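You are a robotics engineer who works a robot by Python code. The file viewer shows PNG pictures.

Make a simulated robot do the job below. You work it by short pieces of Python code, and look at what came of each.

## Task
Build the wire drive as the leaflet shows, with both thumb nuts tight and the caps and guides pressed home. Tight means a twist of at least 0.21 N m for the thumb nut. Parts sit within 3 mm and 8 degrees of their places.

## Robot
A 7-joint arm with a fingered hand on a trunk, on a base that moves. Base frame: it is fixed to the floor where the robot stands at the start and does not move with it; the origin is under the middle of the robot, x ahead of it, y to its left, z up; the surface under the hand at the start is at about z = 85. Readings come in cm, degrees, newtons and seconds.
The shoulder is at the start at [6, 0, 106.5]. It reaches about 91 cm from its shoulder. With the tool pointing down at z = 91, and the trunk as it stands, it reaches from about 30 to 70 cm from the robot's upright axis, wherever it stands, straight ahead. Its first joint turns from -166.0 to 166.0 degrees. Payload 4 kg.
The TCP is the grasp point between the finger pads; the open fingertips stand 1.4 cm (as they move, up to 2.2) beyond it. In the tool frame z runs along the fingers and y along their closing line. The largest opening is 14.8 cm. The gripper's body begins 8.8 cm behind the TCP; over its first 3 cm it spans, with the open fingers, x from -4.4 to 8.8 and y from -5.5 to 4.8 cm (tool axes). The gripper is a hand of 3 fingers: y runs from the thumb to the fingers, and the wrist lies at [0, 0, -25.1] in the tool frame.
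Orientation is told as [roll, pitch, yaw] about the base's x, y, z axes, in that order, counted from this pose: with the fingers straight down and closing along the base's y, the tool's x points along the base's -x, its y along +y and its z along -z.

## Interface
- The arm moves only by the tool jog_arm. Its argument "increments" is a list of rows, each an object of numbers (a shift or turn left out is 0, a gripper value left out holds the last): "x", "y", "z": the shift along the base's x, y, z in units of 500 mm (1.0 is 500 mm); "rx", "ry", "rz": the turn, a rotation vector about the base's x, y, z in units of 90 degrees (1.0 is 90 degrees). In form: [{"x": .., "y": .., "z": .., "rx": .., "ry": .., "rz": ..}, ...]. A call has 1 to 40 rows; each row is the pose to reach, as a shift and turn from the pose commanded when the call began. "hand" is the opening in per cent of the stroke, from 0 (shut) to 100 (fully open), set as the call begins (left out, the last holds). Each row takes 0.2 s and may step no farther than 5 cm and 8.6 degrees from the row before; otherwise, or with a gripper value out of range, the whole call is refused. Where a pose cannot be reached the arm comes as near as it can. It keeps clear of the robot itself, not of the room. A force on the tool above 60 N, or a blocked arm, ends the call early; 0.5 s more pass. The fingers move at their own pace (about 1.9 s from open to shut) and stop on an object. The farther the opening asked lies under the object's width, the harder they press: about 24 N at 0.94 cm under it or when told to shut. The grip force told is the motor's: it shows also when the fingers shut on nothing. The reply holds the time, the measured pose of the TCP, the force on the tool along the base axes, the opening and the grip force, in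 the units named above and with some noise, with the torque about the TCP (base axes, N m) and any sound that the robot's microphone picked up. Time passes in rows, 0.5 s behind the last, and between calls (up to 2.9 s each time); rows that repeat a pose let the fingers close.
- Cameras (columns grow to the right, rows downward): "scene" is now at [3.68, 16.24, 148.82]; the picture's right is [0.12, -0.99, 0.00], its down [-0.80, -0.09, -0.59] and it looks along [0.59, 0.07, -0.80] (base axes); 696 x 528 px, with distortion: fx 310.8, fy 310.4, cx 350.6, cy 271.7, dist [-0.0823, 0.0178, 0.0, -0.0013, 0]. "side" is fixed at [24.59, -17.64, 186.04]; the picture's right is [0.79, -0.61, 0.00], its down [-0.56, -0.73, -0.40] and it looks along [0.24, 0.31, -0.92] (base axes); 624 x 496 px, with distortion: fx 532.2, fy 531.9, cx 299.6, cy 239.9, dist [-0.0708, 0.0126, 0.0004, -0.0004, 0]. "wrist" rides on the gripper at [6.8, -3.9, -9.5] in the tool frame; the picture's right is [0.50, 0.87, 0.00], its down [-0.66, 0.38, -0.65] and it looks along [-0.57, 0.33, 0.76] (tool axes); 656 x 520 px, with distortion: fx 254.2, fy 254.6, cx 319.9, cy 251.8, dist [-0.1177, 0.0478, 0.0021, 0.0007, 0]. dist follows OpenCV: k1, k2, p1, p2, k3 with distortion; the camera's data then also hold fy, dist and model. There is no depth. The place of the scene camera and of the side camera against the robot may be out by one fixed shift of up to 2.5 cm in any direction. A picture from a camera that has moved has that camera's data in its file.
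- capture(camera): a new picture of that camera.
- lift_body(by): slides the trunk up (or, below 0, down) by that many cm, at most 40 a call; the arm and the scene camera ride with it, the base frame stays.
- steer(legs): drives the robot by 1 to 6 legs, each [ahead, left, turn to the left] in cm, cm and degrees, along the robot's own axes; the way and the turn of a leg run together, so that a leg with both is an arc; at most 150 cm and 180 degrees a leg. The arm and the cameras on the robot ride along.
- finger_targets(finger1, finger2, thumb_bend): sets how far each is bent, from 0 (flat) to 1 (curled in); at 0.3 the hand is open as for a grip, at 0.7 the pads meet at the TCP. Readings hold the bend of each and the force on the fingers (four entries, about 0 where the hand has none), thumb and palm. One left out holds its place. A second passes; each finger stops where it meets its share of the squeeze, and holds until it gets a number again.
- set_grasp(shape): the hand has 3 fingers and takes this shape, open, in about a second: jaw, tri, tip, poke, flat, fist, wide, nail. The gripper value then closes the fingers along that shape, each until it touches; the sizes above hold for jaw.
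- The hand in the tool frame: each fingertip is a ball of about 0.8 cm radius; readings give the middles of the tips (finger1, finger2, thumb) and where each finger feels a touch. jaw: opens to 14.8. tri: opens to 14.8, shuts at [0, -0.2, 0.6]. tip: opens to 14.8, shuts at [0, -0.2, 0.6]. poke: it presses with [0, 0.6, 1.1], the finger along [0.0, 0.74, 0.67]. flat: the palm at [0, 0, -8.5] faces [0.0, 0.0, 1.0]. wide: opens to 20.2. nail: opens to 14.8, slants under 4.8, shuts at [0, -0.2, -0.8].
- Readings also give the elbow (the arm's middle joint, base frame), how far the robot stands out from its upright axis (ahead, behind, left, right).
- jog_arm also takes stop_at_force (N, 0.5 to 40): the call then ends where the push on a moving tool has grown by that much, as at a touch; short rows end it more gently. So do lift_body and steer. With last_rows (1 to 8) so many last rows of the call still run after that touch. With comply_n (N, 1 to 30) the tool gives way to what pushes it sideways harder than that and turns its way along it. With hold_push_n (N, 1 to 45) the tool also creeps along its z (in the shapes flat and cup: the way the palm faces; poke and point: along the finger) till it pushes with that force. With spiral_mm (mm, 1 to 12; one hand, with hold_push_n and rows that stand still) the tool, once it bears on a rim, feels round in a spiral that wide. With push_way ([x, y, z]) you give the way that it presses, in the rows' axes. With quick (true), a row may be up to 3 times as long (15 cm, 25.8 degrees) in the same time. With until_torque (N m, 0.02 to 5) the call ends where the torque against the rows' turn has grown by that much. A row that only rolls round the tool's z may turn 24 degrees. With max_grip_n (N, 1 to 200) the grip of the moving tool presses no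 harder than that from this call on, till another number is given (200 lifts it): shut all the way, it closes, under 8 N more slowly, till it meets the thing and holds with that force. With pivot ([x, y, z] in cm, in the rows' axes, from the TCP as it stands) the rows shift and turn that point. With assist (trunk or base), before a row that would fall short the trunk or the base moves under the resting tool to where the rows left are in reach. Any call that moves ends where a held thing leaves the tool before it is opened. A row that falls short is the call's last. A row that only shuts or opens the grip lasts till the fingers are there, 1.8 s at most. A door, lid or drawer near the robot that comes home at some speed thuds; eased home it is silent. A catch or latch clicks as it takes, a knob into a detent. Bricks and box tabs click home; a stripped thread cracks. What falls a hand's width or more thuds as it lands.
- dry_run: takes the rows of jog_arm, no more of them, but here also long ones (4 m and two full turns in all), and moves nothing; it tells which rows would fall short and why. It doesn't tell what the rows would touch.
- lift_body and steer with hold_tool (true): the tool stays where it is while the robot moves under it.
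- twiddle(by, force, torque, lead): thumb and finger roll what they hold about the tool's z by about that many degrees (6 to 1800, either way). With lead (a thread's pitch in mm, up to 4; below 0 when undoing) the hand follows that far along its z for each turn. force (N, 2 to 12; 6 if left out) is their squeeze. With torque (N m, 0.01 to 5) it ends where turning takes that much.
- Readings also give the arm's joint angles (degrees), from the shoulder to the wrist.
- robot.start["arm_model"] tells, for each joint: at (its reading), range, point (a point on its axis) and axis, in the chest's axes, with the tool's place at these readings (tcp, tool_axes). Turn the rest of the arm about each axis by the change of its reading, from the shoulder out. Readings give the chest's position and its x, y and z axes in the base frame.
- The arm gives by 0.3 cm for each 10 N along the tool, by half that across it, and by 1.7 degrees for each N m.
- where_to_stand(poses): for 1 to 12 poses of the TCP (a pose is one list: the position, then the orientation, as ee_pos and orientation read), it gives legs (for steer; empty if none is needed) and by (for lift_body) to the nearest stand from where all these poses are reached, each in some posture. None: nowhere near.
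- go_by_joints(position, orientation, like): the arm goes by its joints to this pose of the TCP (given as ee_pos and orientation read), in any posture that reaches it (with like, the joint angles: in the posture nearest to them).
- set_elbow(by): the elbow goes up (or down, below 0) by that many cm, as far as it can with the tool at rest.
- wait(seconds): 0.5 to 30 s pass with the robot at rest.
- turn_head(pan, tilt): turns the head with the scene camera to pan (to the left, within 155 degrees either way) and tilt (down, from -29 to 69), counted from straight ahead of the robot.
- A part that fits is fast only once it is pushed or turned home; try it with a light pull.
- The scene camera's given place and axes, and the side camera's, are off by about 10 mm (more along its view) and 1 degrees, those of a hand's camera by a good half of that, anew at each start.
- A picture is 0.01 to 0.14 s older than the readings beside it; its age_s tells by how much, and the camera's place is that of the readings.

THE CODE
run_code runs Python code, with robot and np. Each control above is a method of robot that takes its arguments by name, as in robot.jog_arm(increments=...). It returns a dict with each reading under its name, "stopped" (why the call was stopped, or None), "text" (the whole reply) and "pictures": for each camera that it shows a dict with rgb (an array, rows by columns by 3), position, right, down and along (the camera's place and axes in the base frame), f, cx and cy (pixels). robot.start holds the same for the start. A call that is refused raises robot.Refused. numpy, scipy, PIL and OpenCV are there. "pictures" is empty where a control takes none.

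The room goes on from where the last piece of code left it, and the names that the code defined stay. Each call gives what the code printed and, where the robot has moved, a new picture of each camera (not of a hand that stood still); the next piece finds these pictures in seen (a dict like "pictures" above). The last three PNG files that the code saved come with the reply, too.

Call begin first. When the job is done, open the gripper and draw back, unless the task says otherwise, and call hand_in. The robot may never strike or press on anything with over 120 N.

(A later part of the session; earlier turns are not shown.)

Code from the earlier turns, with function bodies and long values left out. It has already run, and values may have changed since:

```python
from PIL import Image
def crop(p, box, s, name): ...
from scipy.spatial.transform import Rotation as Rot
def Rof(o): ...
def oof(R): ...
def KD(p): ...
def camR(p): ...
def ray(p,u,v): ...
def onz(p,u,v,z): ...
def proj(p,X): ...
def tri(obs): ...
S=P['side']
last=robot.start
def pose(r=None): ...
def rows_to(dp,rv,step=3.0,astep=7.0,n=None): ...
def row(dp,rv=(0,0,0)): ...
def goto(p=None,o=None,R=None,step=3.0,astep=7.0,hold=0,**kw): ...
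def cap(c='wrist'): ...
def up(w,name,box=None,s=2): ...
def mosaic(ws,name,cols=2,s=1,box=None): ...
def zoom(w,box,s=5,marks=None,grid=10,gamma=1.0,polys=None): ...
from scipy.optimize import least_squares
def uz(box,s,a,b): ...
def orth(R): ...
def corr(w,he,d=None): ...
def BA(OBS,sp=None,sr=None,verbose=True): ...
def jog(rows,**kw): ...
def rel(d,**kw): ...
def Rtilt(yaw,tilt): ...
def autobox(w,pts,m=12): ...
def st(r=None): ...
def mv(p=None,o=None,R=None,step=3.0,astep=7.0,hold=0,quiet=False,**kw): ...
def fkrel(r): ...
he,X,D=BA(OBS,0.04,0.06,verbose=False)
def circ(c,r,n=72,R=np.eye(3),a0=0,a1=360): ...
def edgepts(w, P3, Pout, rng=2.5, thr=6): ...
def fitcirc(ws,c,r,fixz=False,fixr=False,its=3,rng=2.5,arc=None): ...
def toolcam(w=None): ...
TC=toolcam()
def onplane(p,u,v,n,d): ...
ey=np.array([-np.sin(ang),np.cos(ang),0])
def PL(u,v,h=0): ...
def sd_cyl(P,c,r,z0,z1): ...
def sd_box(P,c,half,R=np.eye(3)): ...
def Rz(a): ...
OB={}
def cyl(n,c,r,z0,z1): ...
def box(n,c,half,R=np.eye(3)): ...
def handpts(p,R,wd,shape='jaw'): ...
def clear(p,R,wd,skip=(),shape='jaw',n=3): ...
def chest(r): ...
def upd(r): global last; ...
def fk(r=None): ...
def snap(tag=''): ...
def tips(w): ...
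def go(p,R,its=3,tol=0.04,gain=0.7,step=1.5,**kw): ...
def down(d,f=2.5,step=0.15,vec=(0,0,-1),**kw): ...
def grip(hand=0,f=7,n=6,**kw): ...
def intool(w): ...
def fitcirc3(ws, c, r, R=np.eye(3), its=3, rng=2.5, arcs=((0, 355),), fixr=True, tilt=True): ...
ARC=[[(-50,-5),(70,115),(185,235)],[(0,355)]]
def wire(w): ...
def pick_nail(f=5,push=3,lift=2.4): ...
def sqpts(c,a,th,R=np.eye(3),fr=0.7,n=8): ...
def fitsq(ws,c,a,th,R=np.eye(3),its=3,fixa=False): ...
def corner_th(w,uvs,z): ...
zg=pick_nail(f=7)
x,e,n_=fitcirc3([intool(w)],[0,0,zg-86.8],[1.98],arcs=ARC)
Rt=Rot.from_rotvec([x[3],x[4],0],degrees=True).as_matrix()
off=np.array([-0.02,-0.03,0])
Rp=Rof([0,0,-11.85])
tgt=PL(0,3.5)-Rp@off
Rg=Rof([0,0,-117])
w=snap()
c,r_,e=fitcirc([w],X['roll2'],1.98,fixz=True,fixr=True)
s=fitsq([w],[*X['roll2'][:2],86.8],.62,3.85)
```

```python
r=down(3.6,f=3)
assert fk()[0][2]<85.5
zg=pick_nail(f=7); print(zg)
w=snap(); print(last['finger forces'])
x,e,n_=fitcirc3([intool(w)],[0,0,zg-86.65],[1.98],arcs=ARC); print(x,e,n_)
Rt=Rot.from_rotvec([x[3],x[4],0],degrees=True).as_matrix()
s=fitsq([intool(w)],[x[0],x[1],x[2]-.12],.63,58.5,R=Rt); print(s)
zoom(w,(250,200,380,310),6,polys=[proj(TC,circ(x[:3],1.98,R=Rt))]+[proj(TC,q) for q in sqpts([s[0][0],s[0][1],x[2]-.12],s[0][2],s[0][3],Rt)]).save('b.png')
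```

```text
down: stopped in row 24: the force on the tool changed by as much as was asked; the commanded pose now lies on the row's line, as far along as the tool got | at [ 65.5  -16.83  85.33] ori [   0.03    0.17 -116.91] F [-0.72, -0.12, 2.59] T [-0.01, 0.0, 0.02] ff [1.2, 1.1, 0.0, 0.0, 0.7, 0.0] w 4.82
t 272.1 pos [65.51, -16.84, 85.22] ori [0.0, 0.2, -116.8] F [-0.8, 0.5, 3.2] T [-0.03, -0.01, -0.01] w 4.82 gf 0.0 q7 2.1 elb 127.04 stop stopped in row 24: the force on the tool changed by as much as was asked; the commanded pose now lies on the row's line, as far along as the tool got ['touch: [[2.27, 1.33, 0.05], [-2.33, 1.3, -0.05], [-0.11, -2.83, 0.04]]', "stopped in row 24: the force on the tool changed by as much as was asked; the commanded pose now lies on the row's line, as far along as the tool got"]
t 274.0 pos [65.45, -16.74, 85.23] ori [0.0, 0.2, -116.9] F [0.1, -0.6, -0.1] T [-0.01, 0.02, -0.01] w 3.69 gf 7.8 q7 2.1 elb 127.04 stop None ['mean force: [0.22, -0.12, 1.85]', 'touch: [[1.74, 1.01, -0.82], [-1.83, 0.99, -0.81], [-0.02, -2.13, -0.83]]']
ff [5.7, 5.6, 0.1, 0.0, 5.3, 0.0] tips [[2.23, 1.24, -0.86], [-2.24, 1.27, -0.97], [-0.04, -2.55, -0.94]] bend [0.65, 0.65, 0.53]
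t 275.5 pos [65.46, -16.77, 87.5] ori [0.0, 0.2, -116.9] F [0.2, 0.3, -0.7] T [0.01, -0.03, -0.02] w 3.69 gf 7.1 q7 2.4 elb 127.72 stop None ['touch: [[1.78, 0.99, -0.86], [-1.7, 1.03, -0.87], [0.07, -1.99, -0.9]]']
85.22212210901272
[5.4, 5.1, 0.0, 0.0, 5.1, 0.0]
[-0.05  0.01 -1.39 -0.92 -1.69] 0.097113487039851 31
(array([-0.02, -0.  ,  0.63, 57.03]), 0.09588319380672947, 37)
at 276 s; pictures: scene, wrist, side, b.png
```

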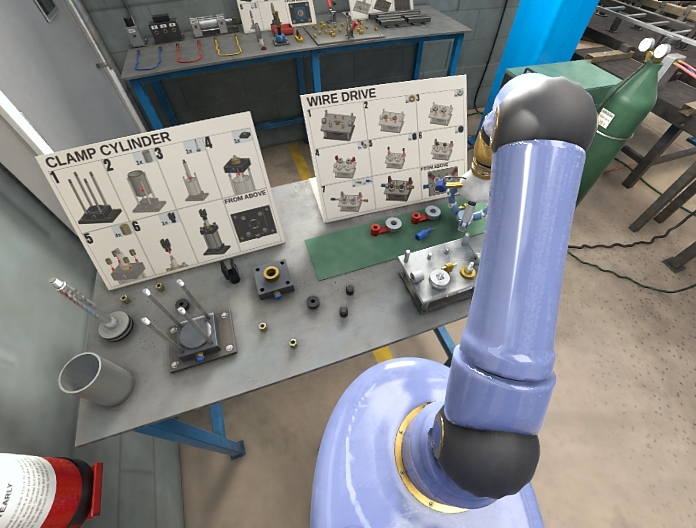

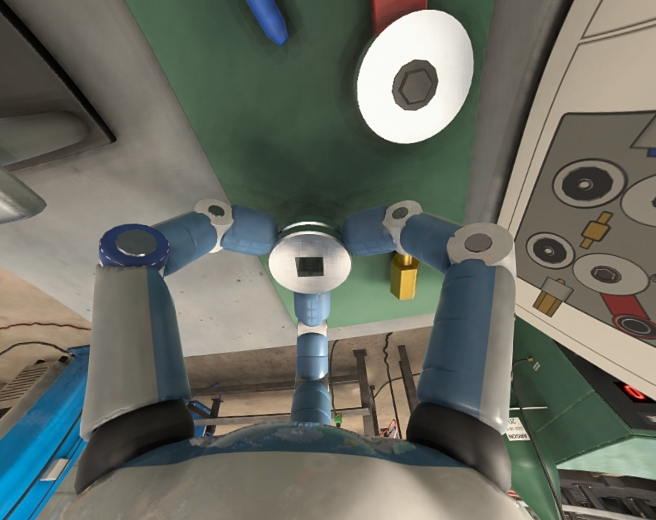

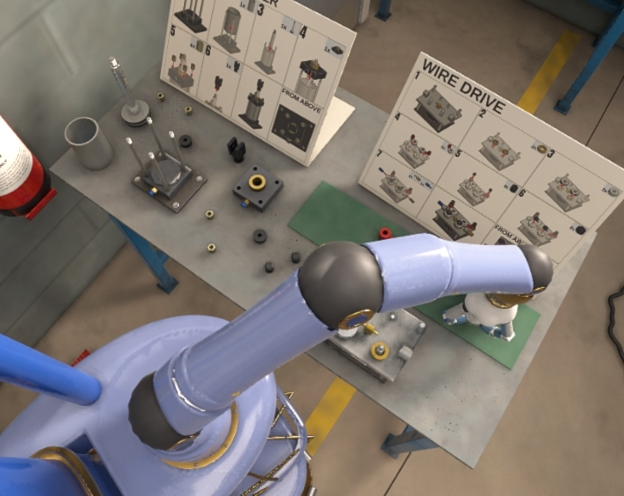

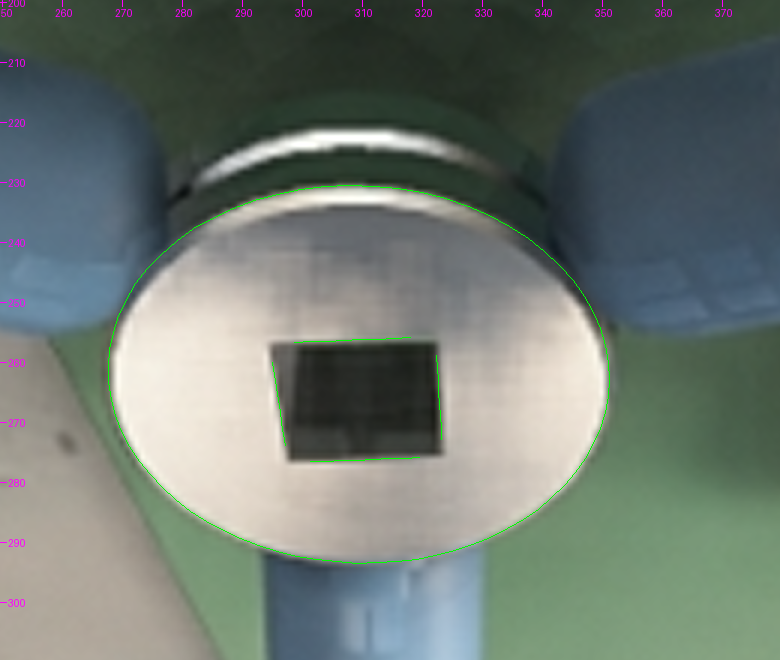

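```python
off=np.array([-0.01,-0.01,0]); Rp=Rof([0,0,-15.75])
rel([0,0,12],step=1.5)
tgt=PL(0,-3.5)-Rp@off
mv([*tgt[:2],99.3],R=Rp,step=2)
go([*tgt[:2],95.4],Rp,step=0.8)
w=snap('roll2 over shR'); print(last['finger forces'])
s=fitsq([intool(w)],[-.01,-.01,-1.52],.63,57.6); print(s)
assert abs(s[0][3]-57.6)<1.5
r=down(3.8,f=3,step=0.12)
w=snap()
zoom(w,(230,190,400,320),5,polys=wire(w)).save('b.png')
```

```text
t 277.9 pos [65.41, -16.74, 99.7] ori [0.0, 0.2, -116.9] F [-0.3, 0.0, -0.7] T [0.02, -0.02, -0.01] w 3.63 gf 6.9 q7 4.0 elb 131.07 stop None ['touch: [[1.72, 0.87, -0.95], [-1.78, 0.98, -0.9], [-0.12, -2.03, -0.87]]']
t 281.3 pos [46.34, -11.17, 99.03] ori [0.0, -0.2, -15.5] F [0.0, 0.2, -1.1] T [-0.01, 0.0, 0.02] w 3.56 gf 7.5 q7 -93.5 elb 139.29 stop None ['touch: [[1.82, 0.89, -0.87], [-1.81, 0.97, -0.8], [0.05, -2.02, -0.91]]']
go: 3 at [ 46.35 -11.14  95.4 ] err [-0.04 -0.02 -0.  ] ori [  0.01  -0.1  -15.67] F [0.42, 0.22, -1.07] w 3.58 q7 -93.1 None
[5.8, 5.4, 0.1, 0.1, 5.6, 0.0]
(array([ 0.01, -0.02,  0.62, 56.33]), 0.09600850374949654, 37)
down: stopped in row 31: the force on the tool changed by as much as was asked; the commanded pose now lies on the row's line, as far along as the tool got | at [ 46.37 -11.11  92.01] ori [ -0.01  -0.09 -15.72] F [0.65, 0.21, -0.9] T [0.0, -0.01, 0.0] ff [5.2, 5.3, 0.1, 0.0, 5.0, 0.1] w 3.56
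t 293.6 pos [46.33, -11.2, 92.03] ori [-0.1, 0.0, -15.6] F [1.2, 0.5, -0.5] T [0.0, 0.02, -0.05] w 3.56 gf 7.3 q7 -92.8 elb 138.21 stop stopped in row 31: the force on the tool changed by as much as was asked; the commanded pose now lies on the row's line, as far along as the tool got ['touch: [[1.72, 0.9, -0.86], [-1.73, 0.96, -0.84], [-0.04, -2.03, -0.78]]', "stopped in row 31: the force on the tool changed by as much as was asked; the commanded pose now lies on the row's line, as far along as the tool got"]
at 295 s; pictures: scene, wrist, side, b.png
```

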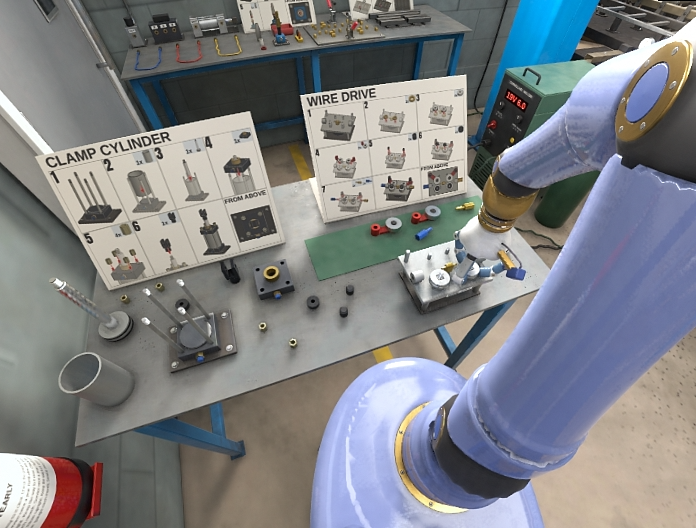

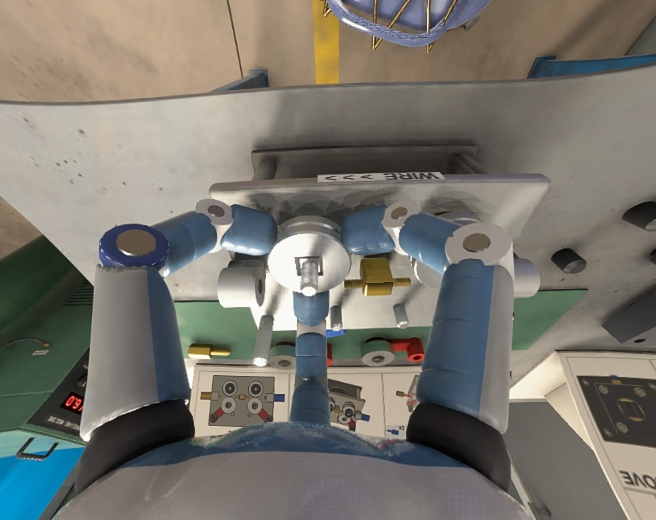

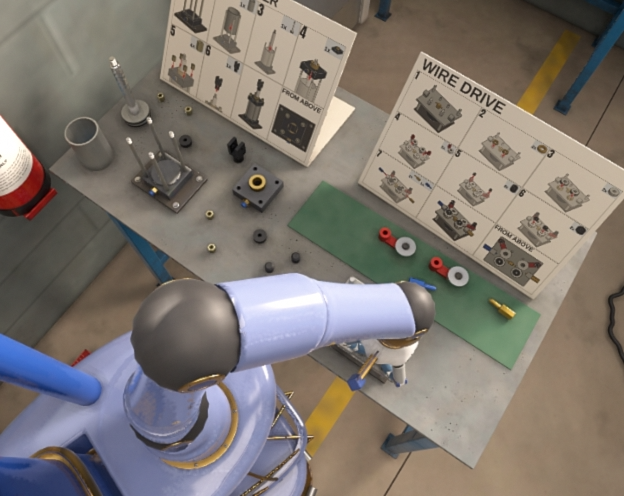

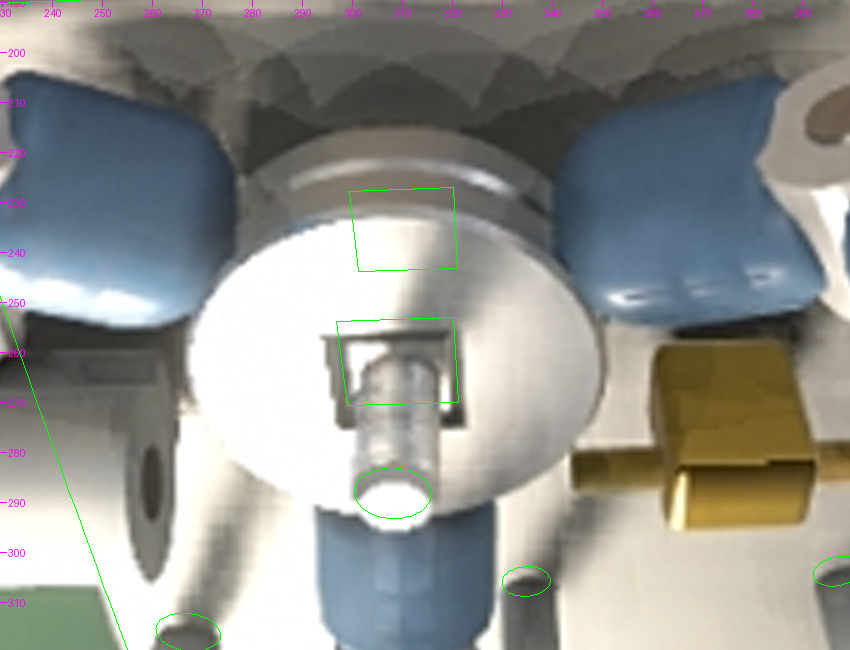

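```python
r=grip(32,7,n=3)
rel([0,0,8],step=1.0)
cyl('roll2',PL(0,-3.5),2,91,93.5)
w=snap(); print(fitcirc([w],PL(0,-3.5,2.25),1.98,fixr=True),PL(0,-3.5,2.25))
zoom(w,(200,130,460,300),3,polys=wire(w)).save('a.png')
rel([0,0,2],quiet=True)
r=upd(robot.set_grasp(shape='jaw')); r=grip(22,7,n=3)
X['hub1']=np.array([63.84,6.12,87.58]); X['hub2']=np.array([67.51,-4.8,87.56]); X['bolt1']=np.array([65.07,1.42,87.56]); X['bolt2']=np.array([68.89,-9.45,87.56])
def hcyl(n,c,ax,r,hl):
    def f(P,c=np.array(c),ax=np.array(ax)):
        t=(P-c)@ax; d=np.c_[np.linalg.norm(P-c-t[:,None]*ax,axis=1)-r,np.abs(t)-hl]
        return np.linalg.norm(np.maximum(d,0),axis=1)+np.minimum(d.max(1),0)
    OB[n]=f
for s,nm in [(1,'L'),(-1,'R')]: hcyl('boss'+nm,PL(2.03,7.45*s,1.6),ey,1.1,1.0)
Rg=Rof([0,0,-45.3])
print(clear([*X['hub1'][:2],87.6],Rg,3.2,['hub1']), clear(PL(7.27,7.2,2.3),Rof([0,0,-84.15]),3.0,['postL','plate']), clear(PL(7.27,-7.2,2.3),Rof([0,0,-182.5]),3.0,['postR','plate']))
mv([*X['hub1'][:2],100],R=Rg)
go([*X['hub1'][:2],90.5],Rg,step=1.0,its=2)
w=snap(); print(fitcirc([w],X['hub1'],1.1,fixz=True,fixr=True),fitcirc([w],X['bolt1'],2,fixz=True,fixr=True))
def armwire(w,hub,rol,Rn=np.eye(3),H=2.26,lw=0.8,lt=0.75):
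    up_=Rn[:,2]; d=rol-hub; d/=np.linalg.norm(d); s=np.cross(up_,d)
    pl=[proj(w,circ(hub,1.1,R=Rn)),proj(w,circ(hub,.515,R=Rn)),proj(w,circ(hub-up_*H,1.1,R=Rn)),proj(w,circ(rol,2,R=Rn))]
    for sg in (1,-1):
        for h in (H,H-lt): pl.append(proj(w,np.linspace(hub,rol,5)+sg*lw*s-up_*h))
    return pl
zoom(w,(200,150,400,300),6,polys=armwire(w,X['hub1'],X['bolt1'])).save('b.png')
```

```text
t 296.2 pos [46.26, -11.02, 92.01] ori [-0.1, -0.1, -15.6] F [-0.3, 0.5, -0.2] T [-0.03, -0.01, -0.04] w 4.75 gf 0.1 q7 -92.9 elb 138.27 stop None ['mean force: [0.65, -0.07, 0.41]']
ff [0.1, 0.0, 0.0, 0.0, 0.0, 0.0] tips [[2.73, 1.56, -0.76], [-2.67, 1.49, -0.85], [-0.01, -3.22, -0.77]] bend [0.61, 0.61, 0.49]
t 298.3 pos [46.15, -10.99, 99.91] ori [-0.1, 0.4, -15.8] F [-0.9, -0.1, -0.5] T [-0.02, 0.02, 0.01] w 4.75 gf 0.0 q7 -92.9 elb 138.93 stop None []
(array([ 46.58, -11.12,  92.93]), 1.98, 0.19247691743506648) [ 46.4  -11.13  93.37]
t 303.3 pos [46.34, -11.23, 101.94] ori [-0.1, 0.4, -15.8] F [0.2, 0.2, -1.1] T [-0.02, 0.01, -0.02] w 3.17 gf 0.1 q7 -93.1 elb 139.2 stop None ['mean force: [0.28, 0.09, 0.02]']
ff [0.0, 0.0, 0.0, 0.0, 0.1, 0.0] tips [[2.0, 1.24, 0.63], [-2.16, 1.23, 0.54], [0.04, -2.33, 0.62]] bend [0.61, 0.61, 0.61]
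[(1.39, 'bolt1'), (4.76, 'leaflet'), (5.62, 'blue')] [(0.21, 'bossL'), (1.83, 'pinL'), (2.78, 'roll1')] [(0.21, 'bossR'), (1.83, 'pinR'), (2.78, 'roll2')]
t 305.6 pos [63.8, 5.99, 99.76] ori [-0.3, 0.0, -45.4] F [0.3, 0.0, 0.6] T [0.02, 0.01, 0.0] w 3.19 gf 0.0 q7 -34.9 elb 133.69 stop None []
go: 2 at [63.77  6.18 90.47] err [-0.07  0.06 -0.03] ori [  0.16  -0.27 -45.27] F [0.1, -0.35, -0.22] w 3.19 q7 -33.9 None
(array([63.83,  6.2 , 87.58]), 1.1, 0.0982647411290222) (array([65.07,  1.48, 87.56]), 2, 0.095392032556427)
at 311 s; pictures: scene, wrist, side, a.png, b.png
```

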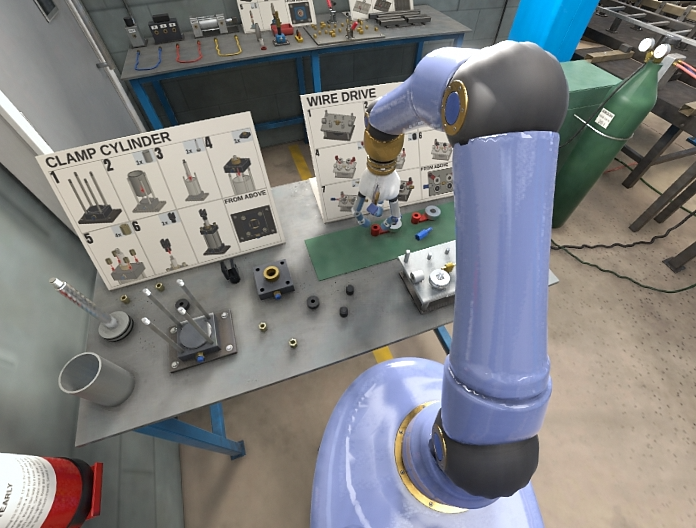

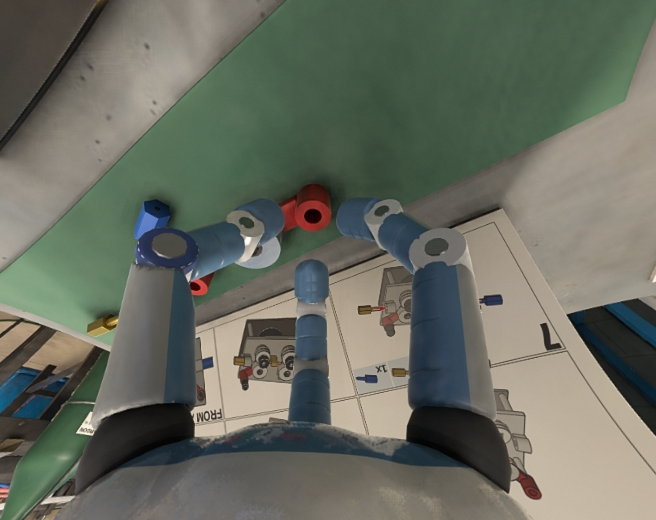

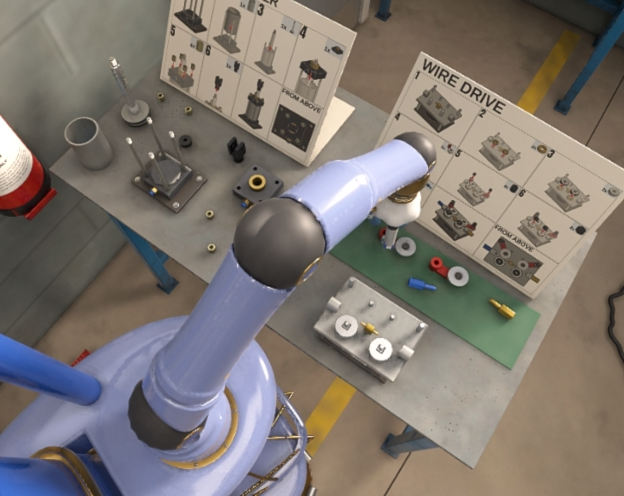

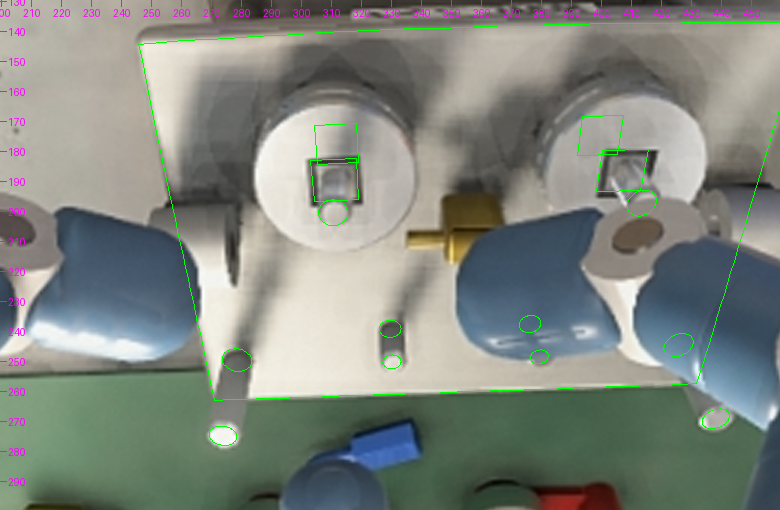

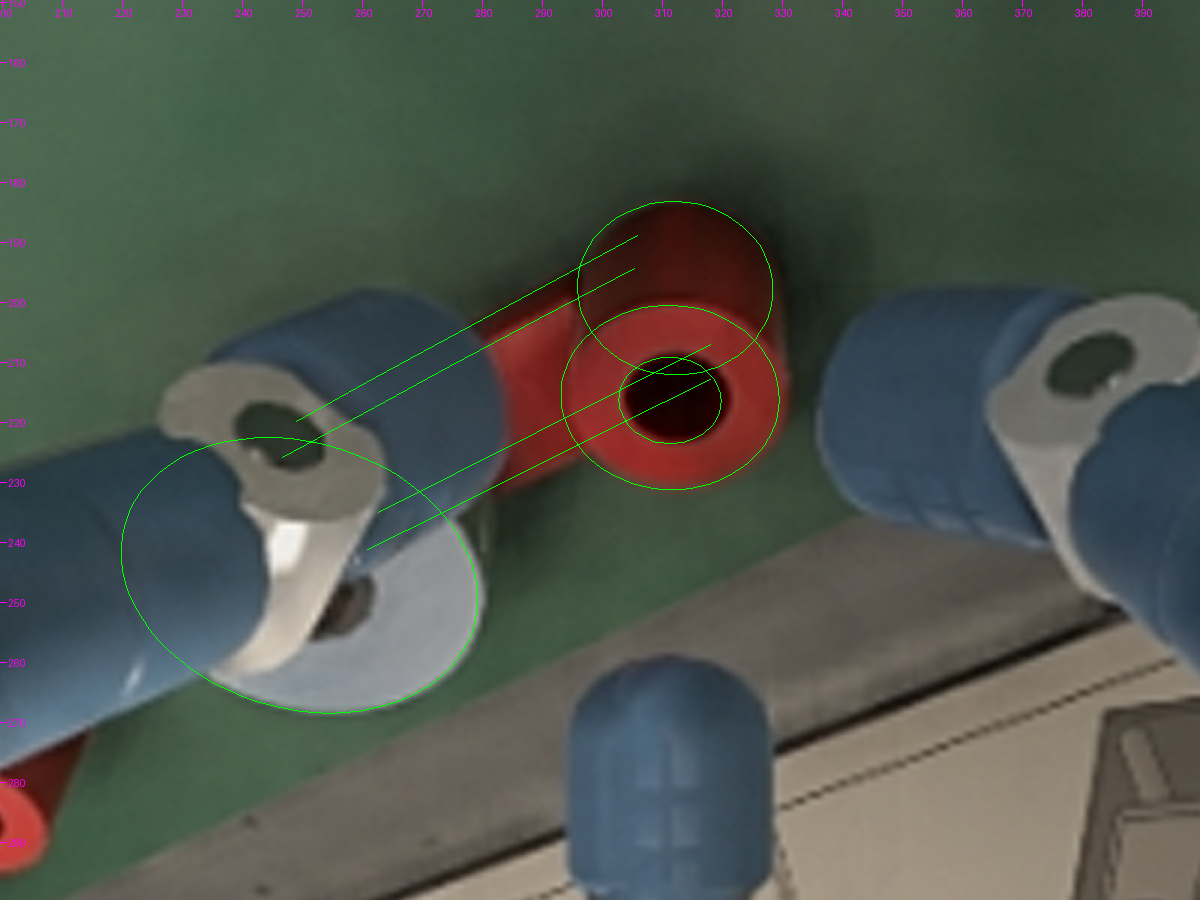

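```python
go([63.83,6.19,87.7],Rg,step=0.5,its=2)
r=grip(0,16,n=6)
w0=snap(); print(last['mean force'])
rel([0,0,1.5],step=0.3)
w=snap(); st(); print(last['finger forces'],last['fingertips'])
def fitarm(ws,hub,az,tilt=(0,0),L=4.86,its=3,harc=((0,355),),rarc=((0,355),),zp=3,rng=2.5):
    # in the frame of the cameras ws; hub top centre, azimuth of link, tilt rotvec xy
    x=np.array([*hub,*tilt,az],float)
    def cv_(x,k,s=1):
        R=Rot.from_rotvec([x[3],x[4],0],degrees=True).as_matrix()
        kind,a0,a1=k; n=max(6,int((a1-a0)/(5 if kind==2 else 9)))
        if kind==0: return circ(x[:3],1.1*s,R=R,a0=a0,a1=a1,n=n)
        if kind==1: return circ(x[:3],.515*s,R=R,a0=a0,a1=a1,n=n)
        return circ(x[:3]+R@Rz(x[5])@[L,0,0],2.0*s,R=R,a0=a0,a1=a1,n=n)
    K=[(0,*a) for a in harc]+[(1,0,355)]+[(2,*a) for a in rarc]
    for it in range(its):
        E=[(w,k,*edgepts(w,cv_(x,k),cv_(x,k,1.1),rng if it==0 else 1.5,thr=4)) for w in ws for k in K]
        s=least_squares(lambda y:np.concatenate([((proj(w,cv_(y,k))-p)*n).sum(1)[ok] for w,k,p,n,ok,g in E]+[y[3:5]*.01,[(y[2]-hub[2])*zp]]),x,loss='cauchy',f_scale=0.3); x=s.x
    return x,float(np.median(np.abs(s.fun))),len(s.fun),[cv_(x,k) for k in K]
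Image.fromarray(np.hstack([np.array(zoom(q,(200,190,360,320),4)) for q in (w0,w)])).save('a.png')
```

```text
go: 2 at [63.8   6.07 87.63] err [-0.03 -0.12 -0.07] ori [  0.19   0.1  -45.42] F [-0.06, -0.04, 0.01] w 3.19 q7 -33.9 None
t 317.6 pos [63.85, 6.17, 87.55] ori [0.3, 0.0, -45.3] F [-0.3, -0.1, 0.0] T [0.02, -0.01, 0.04] w 1.8 gf 10.8 q7 -33.9 elb 130.22 stop None ['mean force: [0.28, -0.14, 0.22]', 'touch: [[1.0, 0.53, 0.5], [-0.99, 0.47, 0.59], [0.0, -1.0, 0.58]]']
ff [10.6, 11.0, 0.0, 0.1, 11.5, 0.0] tips [[1.32, 0.75, 0.47], [-1.36, 0.85, 0.57], [-0.01, -1.6, 0.62]] bend [0.66, 0.66, 0.65]
[0.22, -0.61, -0.11]
t 319.6 pos [63.79, 6.23, 89.24] ori [0.4, 0.1, -45.2] F [-0.3, 1.6, -1.2] T [0.05, -0.01, -0.03] w 1.83 gf 15.9 q7 -34.2 elb 131.08 stop None ['touch: [[0.81, 0.62, 0.54], [-1.06, 0.44, 0.53], [0.07, -1.1, 0.48]]']
t 320.1 pos [63.83, 6.22, 89.26] ori [0.3, 0.0, -45.4] F [0.2, -0.4, -1.5] T [0.05, 0.04, -0.02] w 1.83 gf 15.8 q7 -34.2 elb 131.08 stop None ['mean force: [-0.06, -0.05, -1.82]', 'touch: [[0.8, 0.64, 0.48], [-1.02, 0.44, 0.6], [0.1, -1.1, 0.48]]']
[14.0, 14.4, 0.0, 0.1, 14.4, 0.1] [[1.35, 0.84, 0.52], [-1.41, 0.66, 0.62], [-0.01, -1.6, 0.62]]
at 320 s; pictures: scene, wrist, side, a.png
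```

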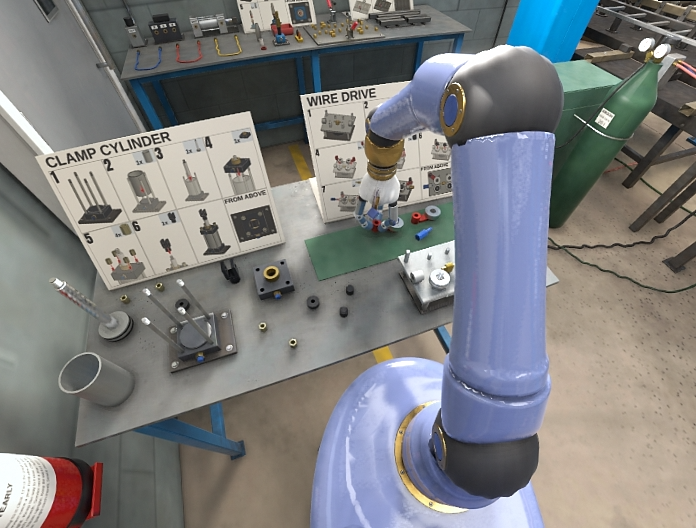

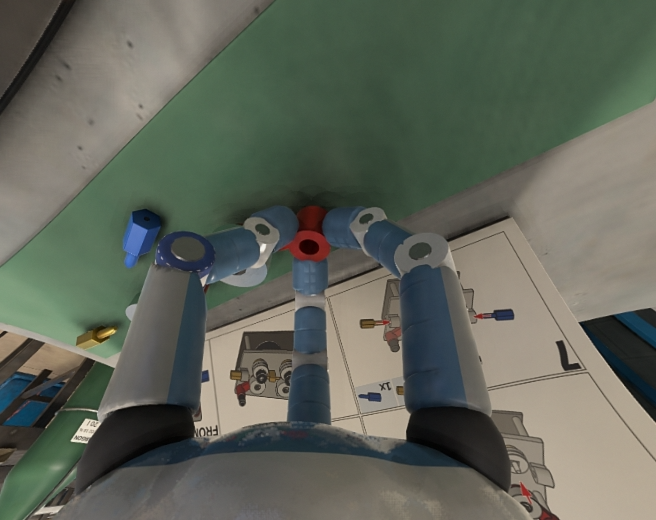

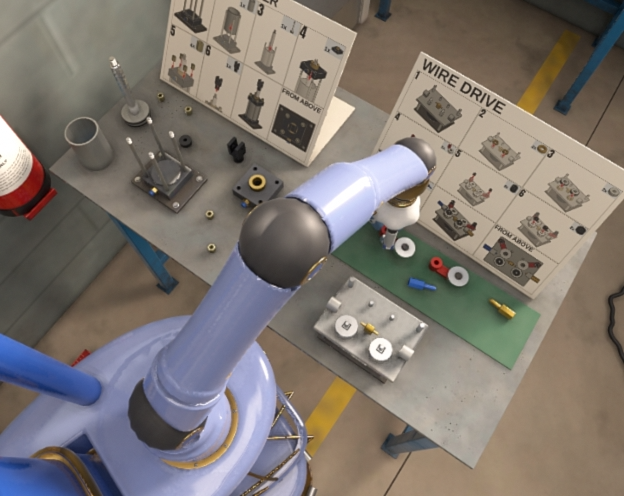

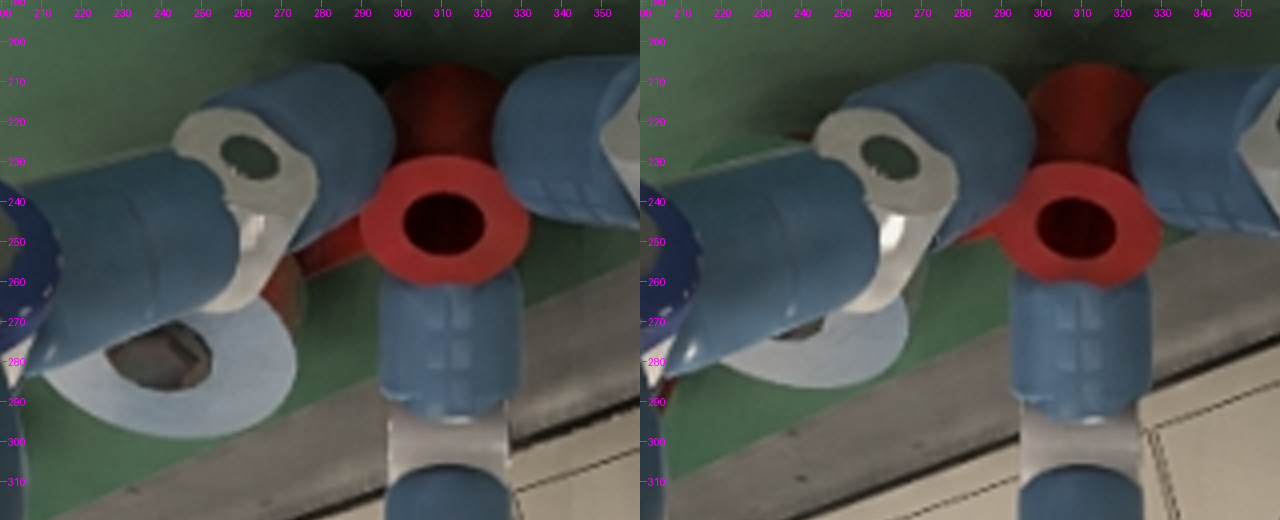

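```python
HA=[(-55,0),(60,115),(185,235)]
def roller_arc(w,c,R): pass
x0,e,n_,cs0=fitarm([intool(w0)],[0,0,0.02],210,harc=HA,rarc=[(100,230)]); print(x0,e,n_)
x,e,n_,cs=fitarm([intool(w)],[-0.1,-0.08,0.02],210,tilt=(-5,9),harc=HA,rarc=[(100,220)],rng=4); print(x,e,n_)
upd(robot.wait(seconds=4)); print(last['mean force'],last['wrist_torque'])
w2=snap()
x2,e,n_,cs2=fitarm([intool(w2)],x[:3],x[5],tilt=x[3:5],harc=HA,rarc=[(100,220)],rng=3); print(x2,e,n_)
Image.fromarray(np.hstack([np.array(zoom(q,(200,190,350,320),3,polys=[proj(TC,c) for c in cc])) for q,cc in ((w0,cs0),(w,cs),(w2,cs2))])).save('a.png')
```

```text
[  0.07  -0.04  -0.09  -0.07   0.73 210.25] 0.11394870728672184 85
[ -0.02  -0.1   -0.13  -4.03   5.39 218.31] 0.11810413982176601 82
[0.09, 0.05, -1.73] [0.04, 0.03, -0.04]
[  0.09  -0.09  -0.1   -2.7    3.7  214.83] 0.16242162207303287 83
at 325 s; pictures: scene, wrist, side, a.png
```

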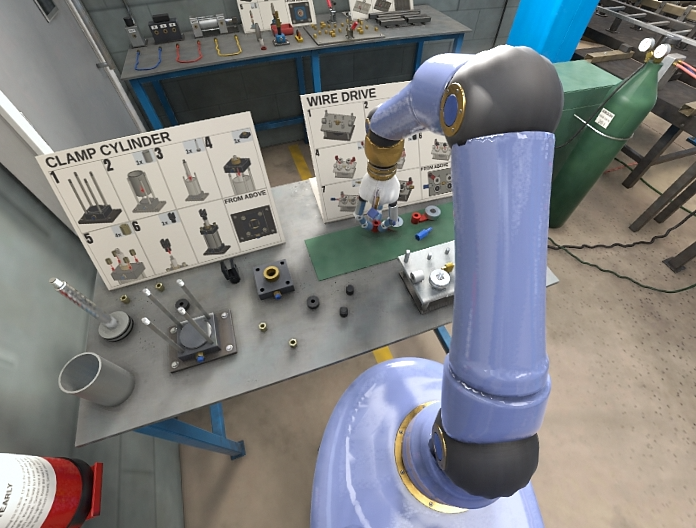

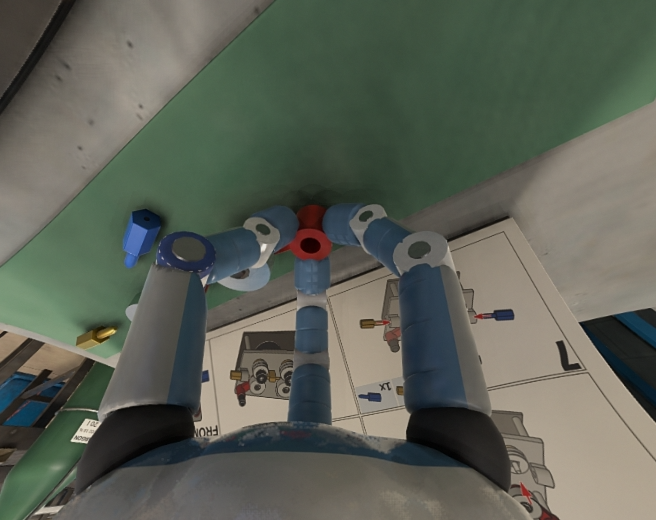

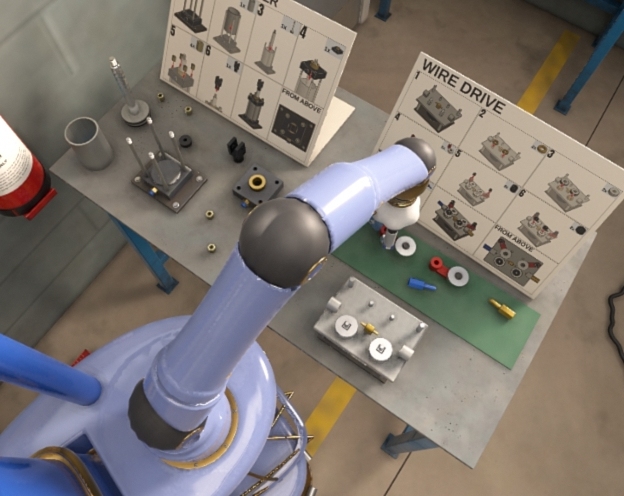

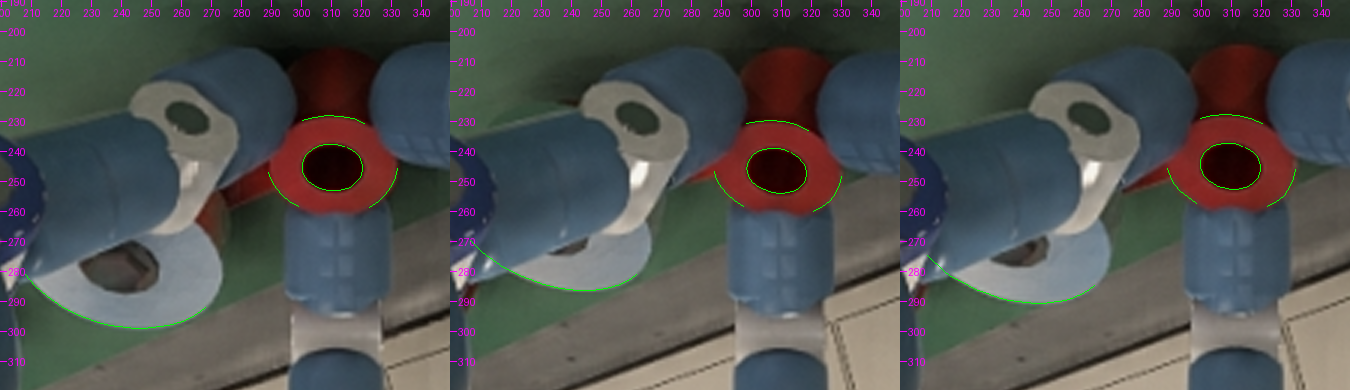

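```python
xs=x2
for i in range(3):
    upd(robot.wait(seconds=3)); q=snap()
    xs,e,n_,cs=fitarm([intool(q)],xs[:3],xs[5],tilt=xs[3:5],harc=HA,rarc=[(100,220)],rng=3); print(xs,e,last['finger forces'],last['fingertips'],last['grip_force'],last['wrist_torque'])
sd=cap('side'); sc=cap('scene')
zoom(S,(280,170,560,400),4,grid=0).save('a.png')
zoom(sc,(290,190,510,330),5,grid=0).save('b.png')
```

```text
[  0.02  -0.08  -0.07  -3.61   3.41 217.01] 0.11022997321984963 [13.9, 15.0, 0.1, 0.0, 15.5, 0.0] [[1.4, 0.79, 0.53], [-1.36, 0.65, 0.54], [-0.01, -1.6, 0.62]] 16.4 [0.07, 0.0, -0.01]
[  0.06  -0.1   -0.11  -2.83   3.91 216.18] 0.11765801881400464 [14.0, 14.6, 0.1, 0.0, 15.9, 0.0] [[1.34, 0.65, 0.45], [-1.36, 0.65, 0.54], [-0.01, -1.6, 0.62]] 16.5 [0.06, 0.02, 0.01]
[  0.1   -0.08  -0.13  -2.11   3.81 215.18] 0.11355841326177624 [13.9, 14.0, 0.1, 0.0, 15.0, 0.0] [[1.35, 0.85, 0.45], [-1.36, 0.86, 0.66], [-0.01, -1.6, 0.62]] 16.3 [0.06, 0.02, -0.02]
at 335 s; pictures: scene, wrist, side, a.png, b.png
```

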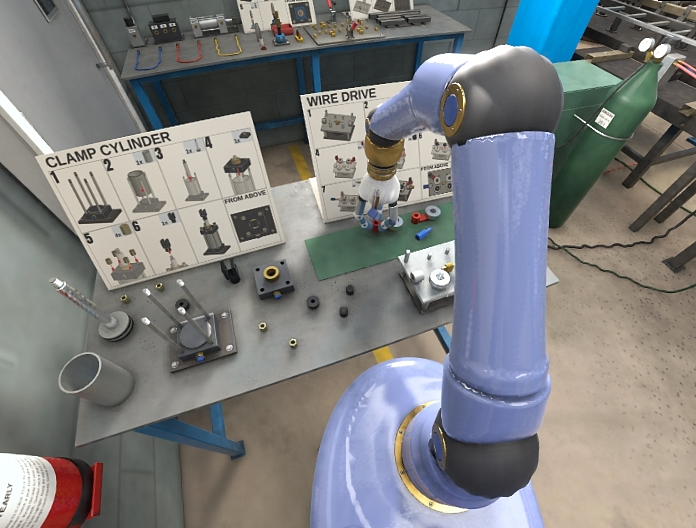

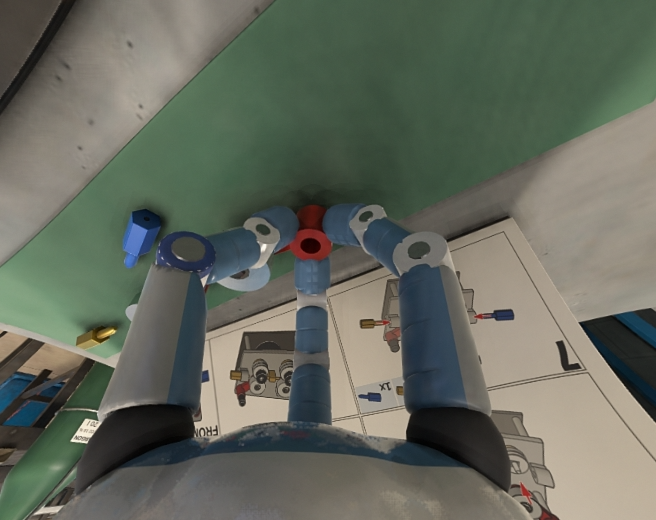

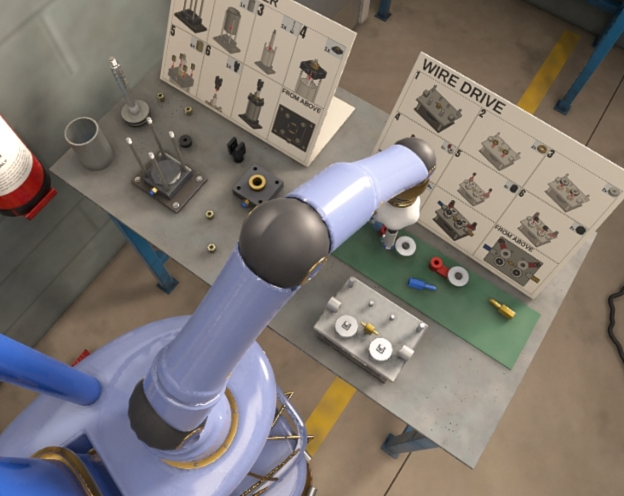

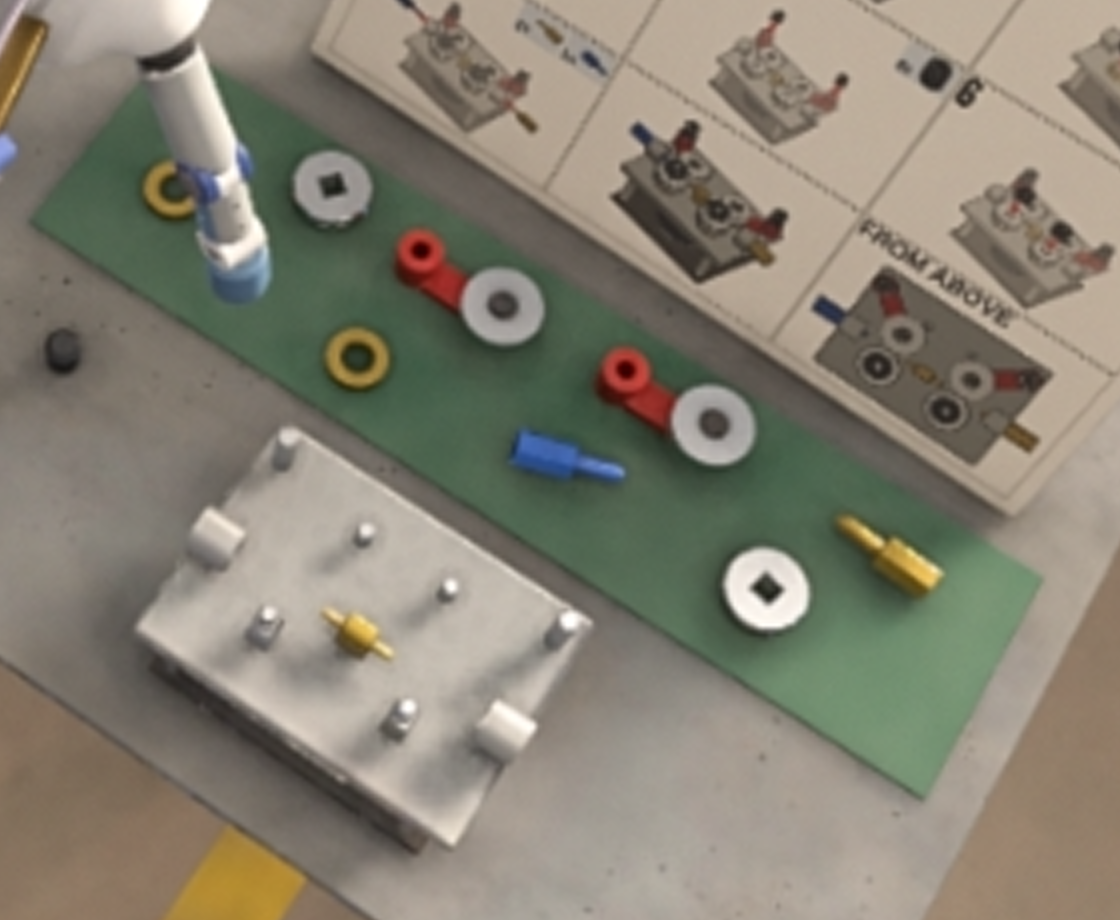

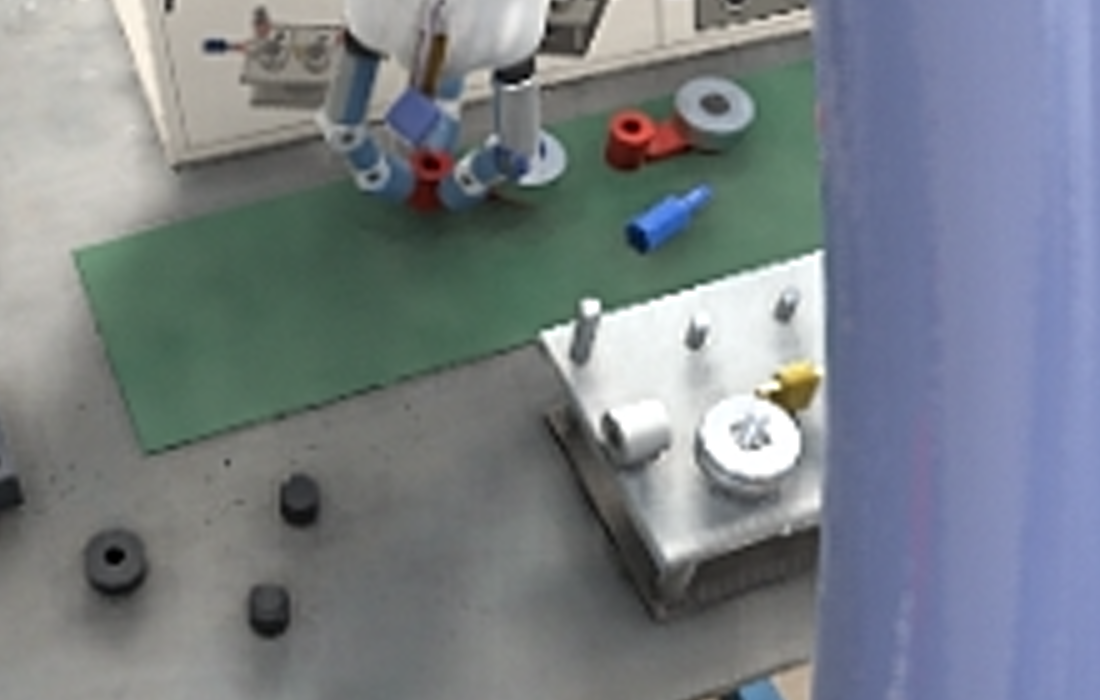

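```python
def calib(p,pts,uv):
    pts=np.array(pts); uv=np.array(uv)
    s=least_squares(lambda h:np.concatenate([((proj(corr(p,h),pts)-uv)/0.3).ravel(),h/np.array([2,2,2,1.5,1.5,1.5])]),np.zeros(6),loss='soft_l1')
    print('calib',s.x,'rms',np.sqrt(np.mean((s.fun[:-6]*.3)**2))); return corr(p,s.x),s.x
X0=dict(X); X0.update(ring2=np.array([58.15,4.07,86.17]),roll1=np.array([63.07,11.82,86.8]),roll2=np.array([65.48,-16.8,86.8]),bolt1=np.array([65.07,1.42,87.63]),bolt2=np.array([68.9,-9.45,87.62]))
cs_=dict(ring2=(357,357),roll1=(332,185),hub1=(421,250),bolt1=(503,304),hub2=(626,370),bolt2=(714,424),roll2=(767,586),postL=(288,437),postR=(570,620),pinL=(365,532),pinR=(450,586),shL=(269,615),shR=(406,707),cFL=(136,630),cFR=(453,846),cBR=(594,623),matFL=(30,220),cap1=(63,343),gtip=(838,518),btip=(625,475))
SC,hs=calib(S,[X0[k] for k in cs_],[uz((280,170),4,*v) for v in cs_.values()])
cc_=dict(hub2=(632,126),bolt2=(715,102),matBL=(74,251),matFL=(147,452),cap1=(299,488),nut1=(115,556),postL=(590,304),pinL=(700,320),pinR=(789,296),cBL=(539,332),cFL=(668,558),btip=(709,189))
CC,hc=calib(sc,[X0[k] for k in cc_],[uz((290,190),5,*v) for v in cc_.values()])
def side(): 
    q=dict(SC); q['rgb']=cap('side')['rgb']; return q
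def scene():
    q=dict(CC); q['rgb']=cap('scene')['rgb']; return q
def totool(cam,w):
    q=dict(cam); q['position']=w['tR'].T@(cam['position']-w['tp']); q['right'],q['down'],q['along']=(w['tR'].T@camR(cam)).T; return q
q=snap(); s_=side(); c_=scene()
xs,e,n_,cs=fitarm([intool(q)],xs[:3],xs[5],tilt=xs[3:5],harc=HA,rarc=[(100,220)],rng=3); print(xs,e)
st_,ct_=totool(s_,q),totool(c_,q)
def around(cam,Pt,half,s,polys=None,**k):
    u,v=proj(cam,Pt); return zoom(cam,(u-half,v-half,u+half,v+half),s,polys=polys,**k)
Image.fromarray(np.hstack([np.array(around(k,[-2,-1,0],25,12,[proj(k,c) for c in cs]+[proj(k,circ(xs[:3]+Rot.from_rotvec([xs[3],xs[4],0],degrees=True).as_matrix()@Rz(xs[5])@[4.86,0,0],2))],grid=0)) for k in (st_,ct_)])).save('a.png')
```

```text
calib [-0.36  1.28  2.27  0.11  0.04  0.37] rms 0.22671584220524849
calib [-0.39  2.32  2.34 -0.23 -0.05 -0.08] rms 0.254416799744507
[  0.08  -0.09  -0.13  -2.39   3.93 216.4 ] 0.15052586810303814
at 336 s; pictures: scene, wrist, side, a.png
```

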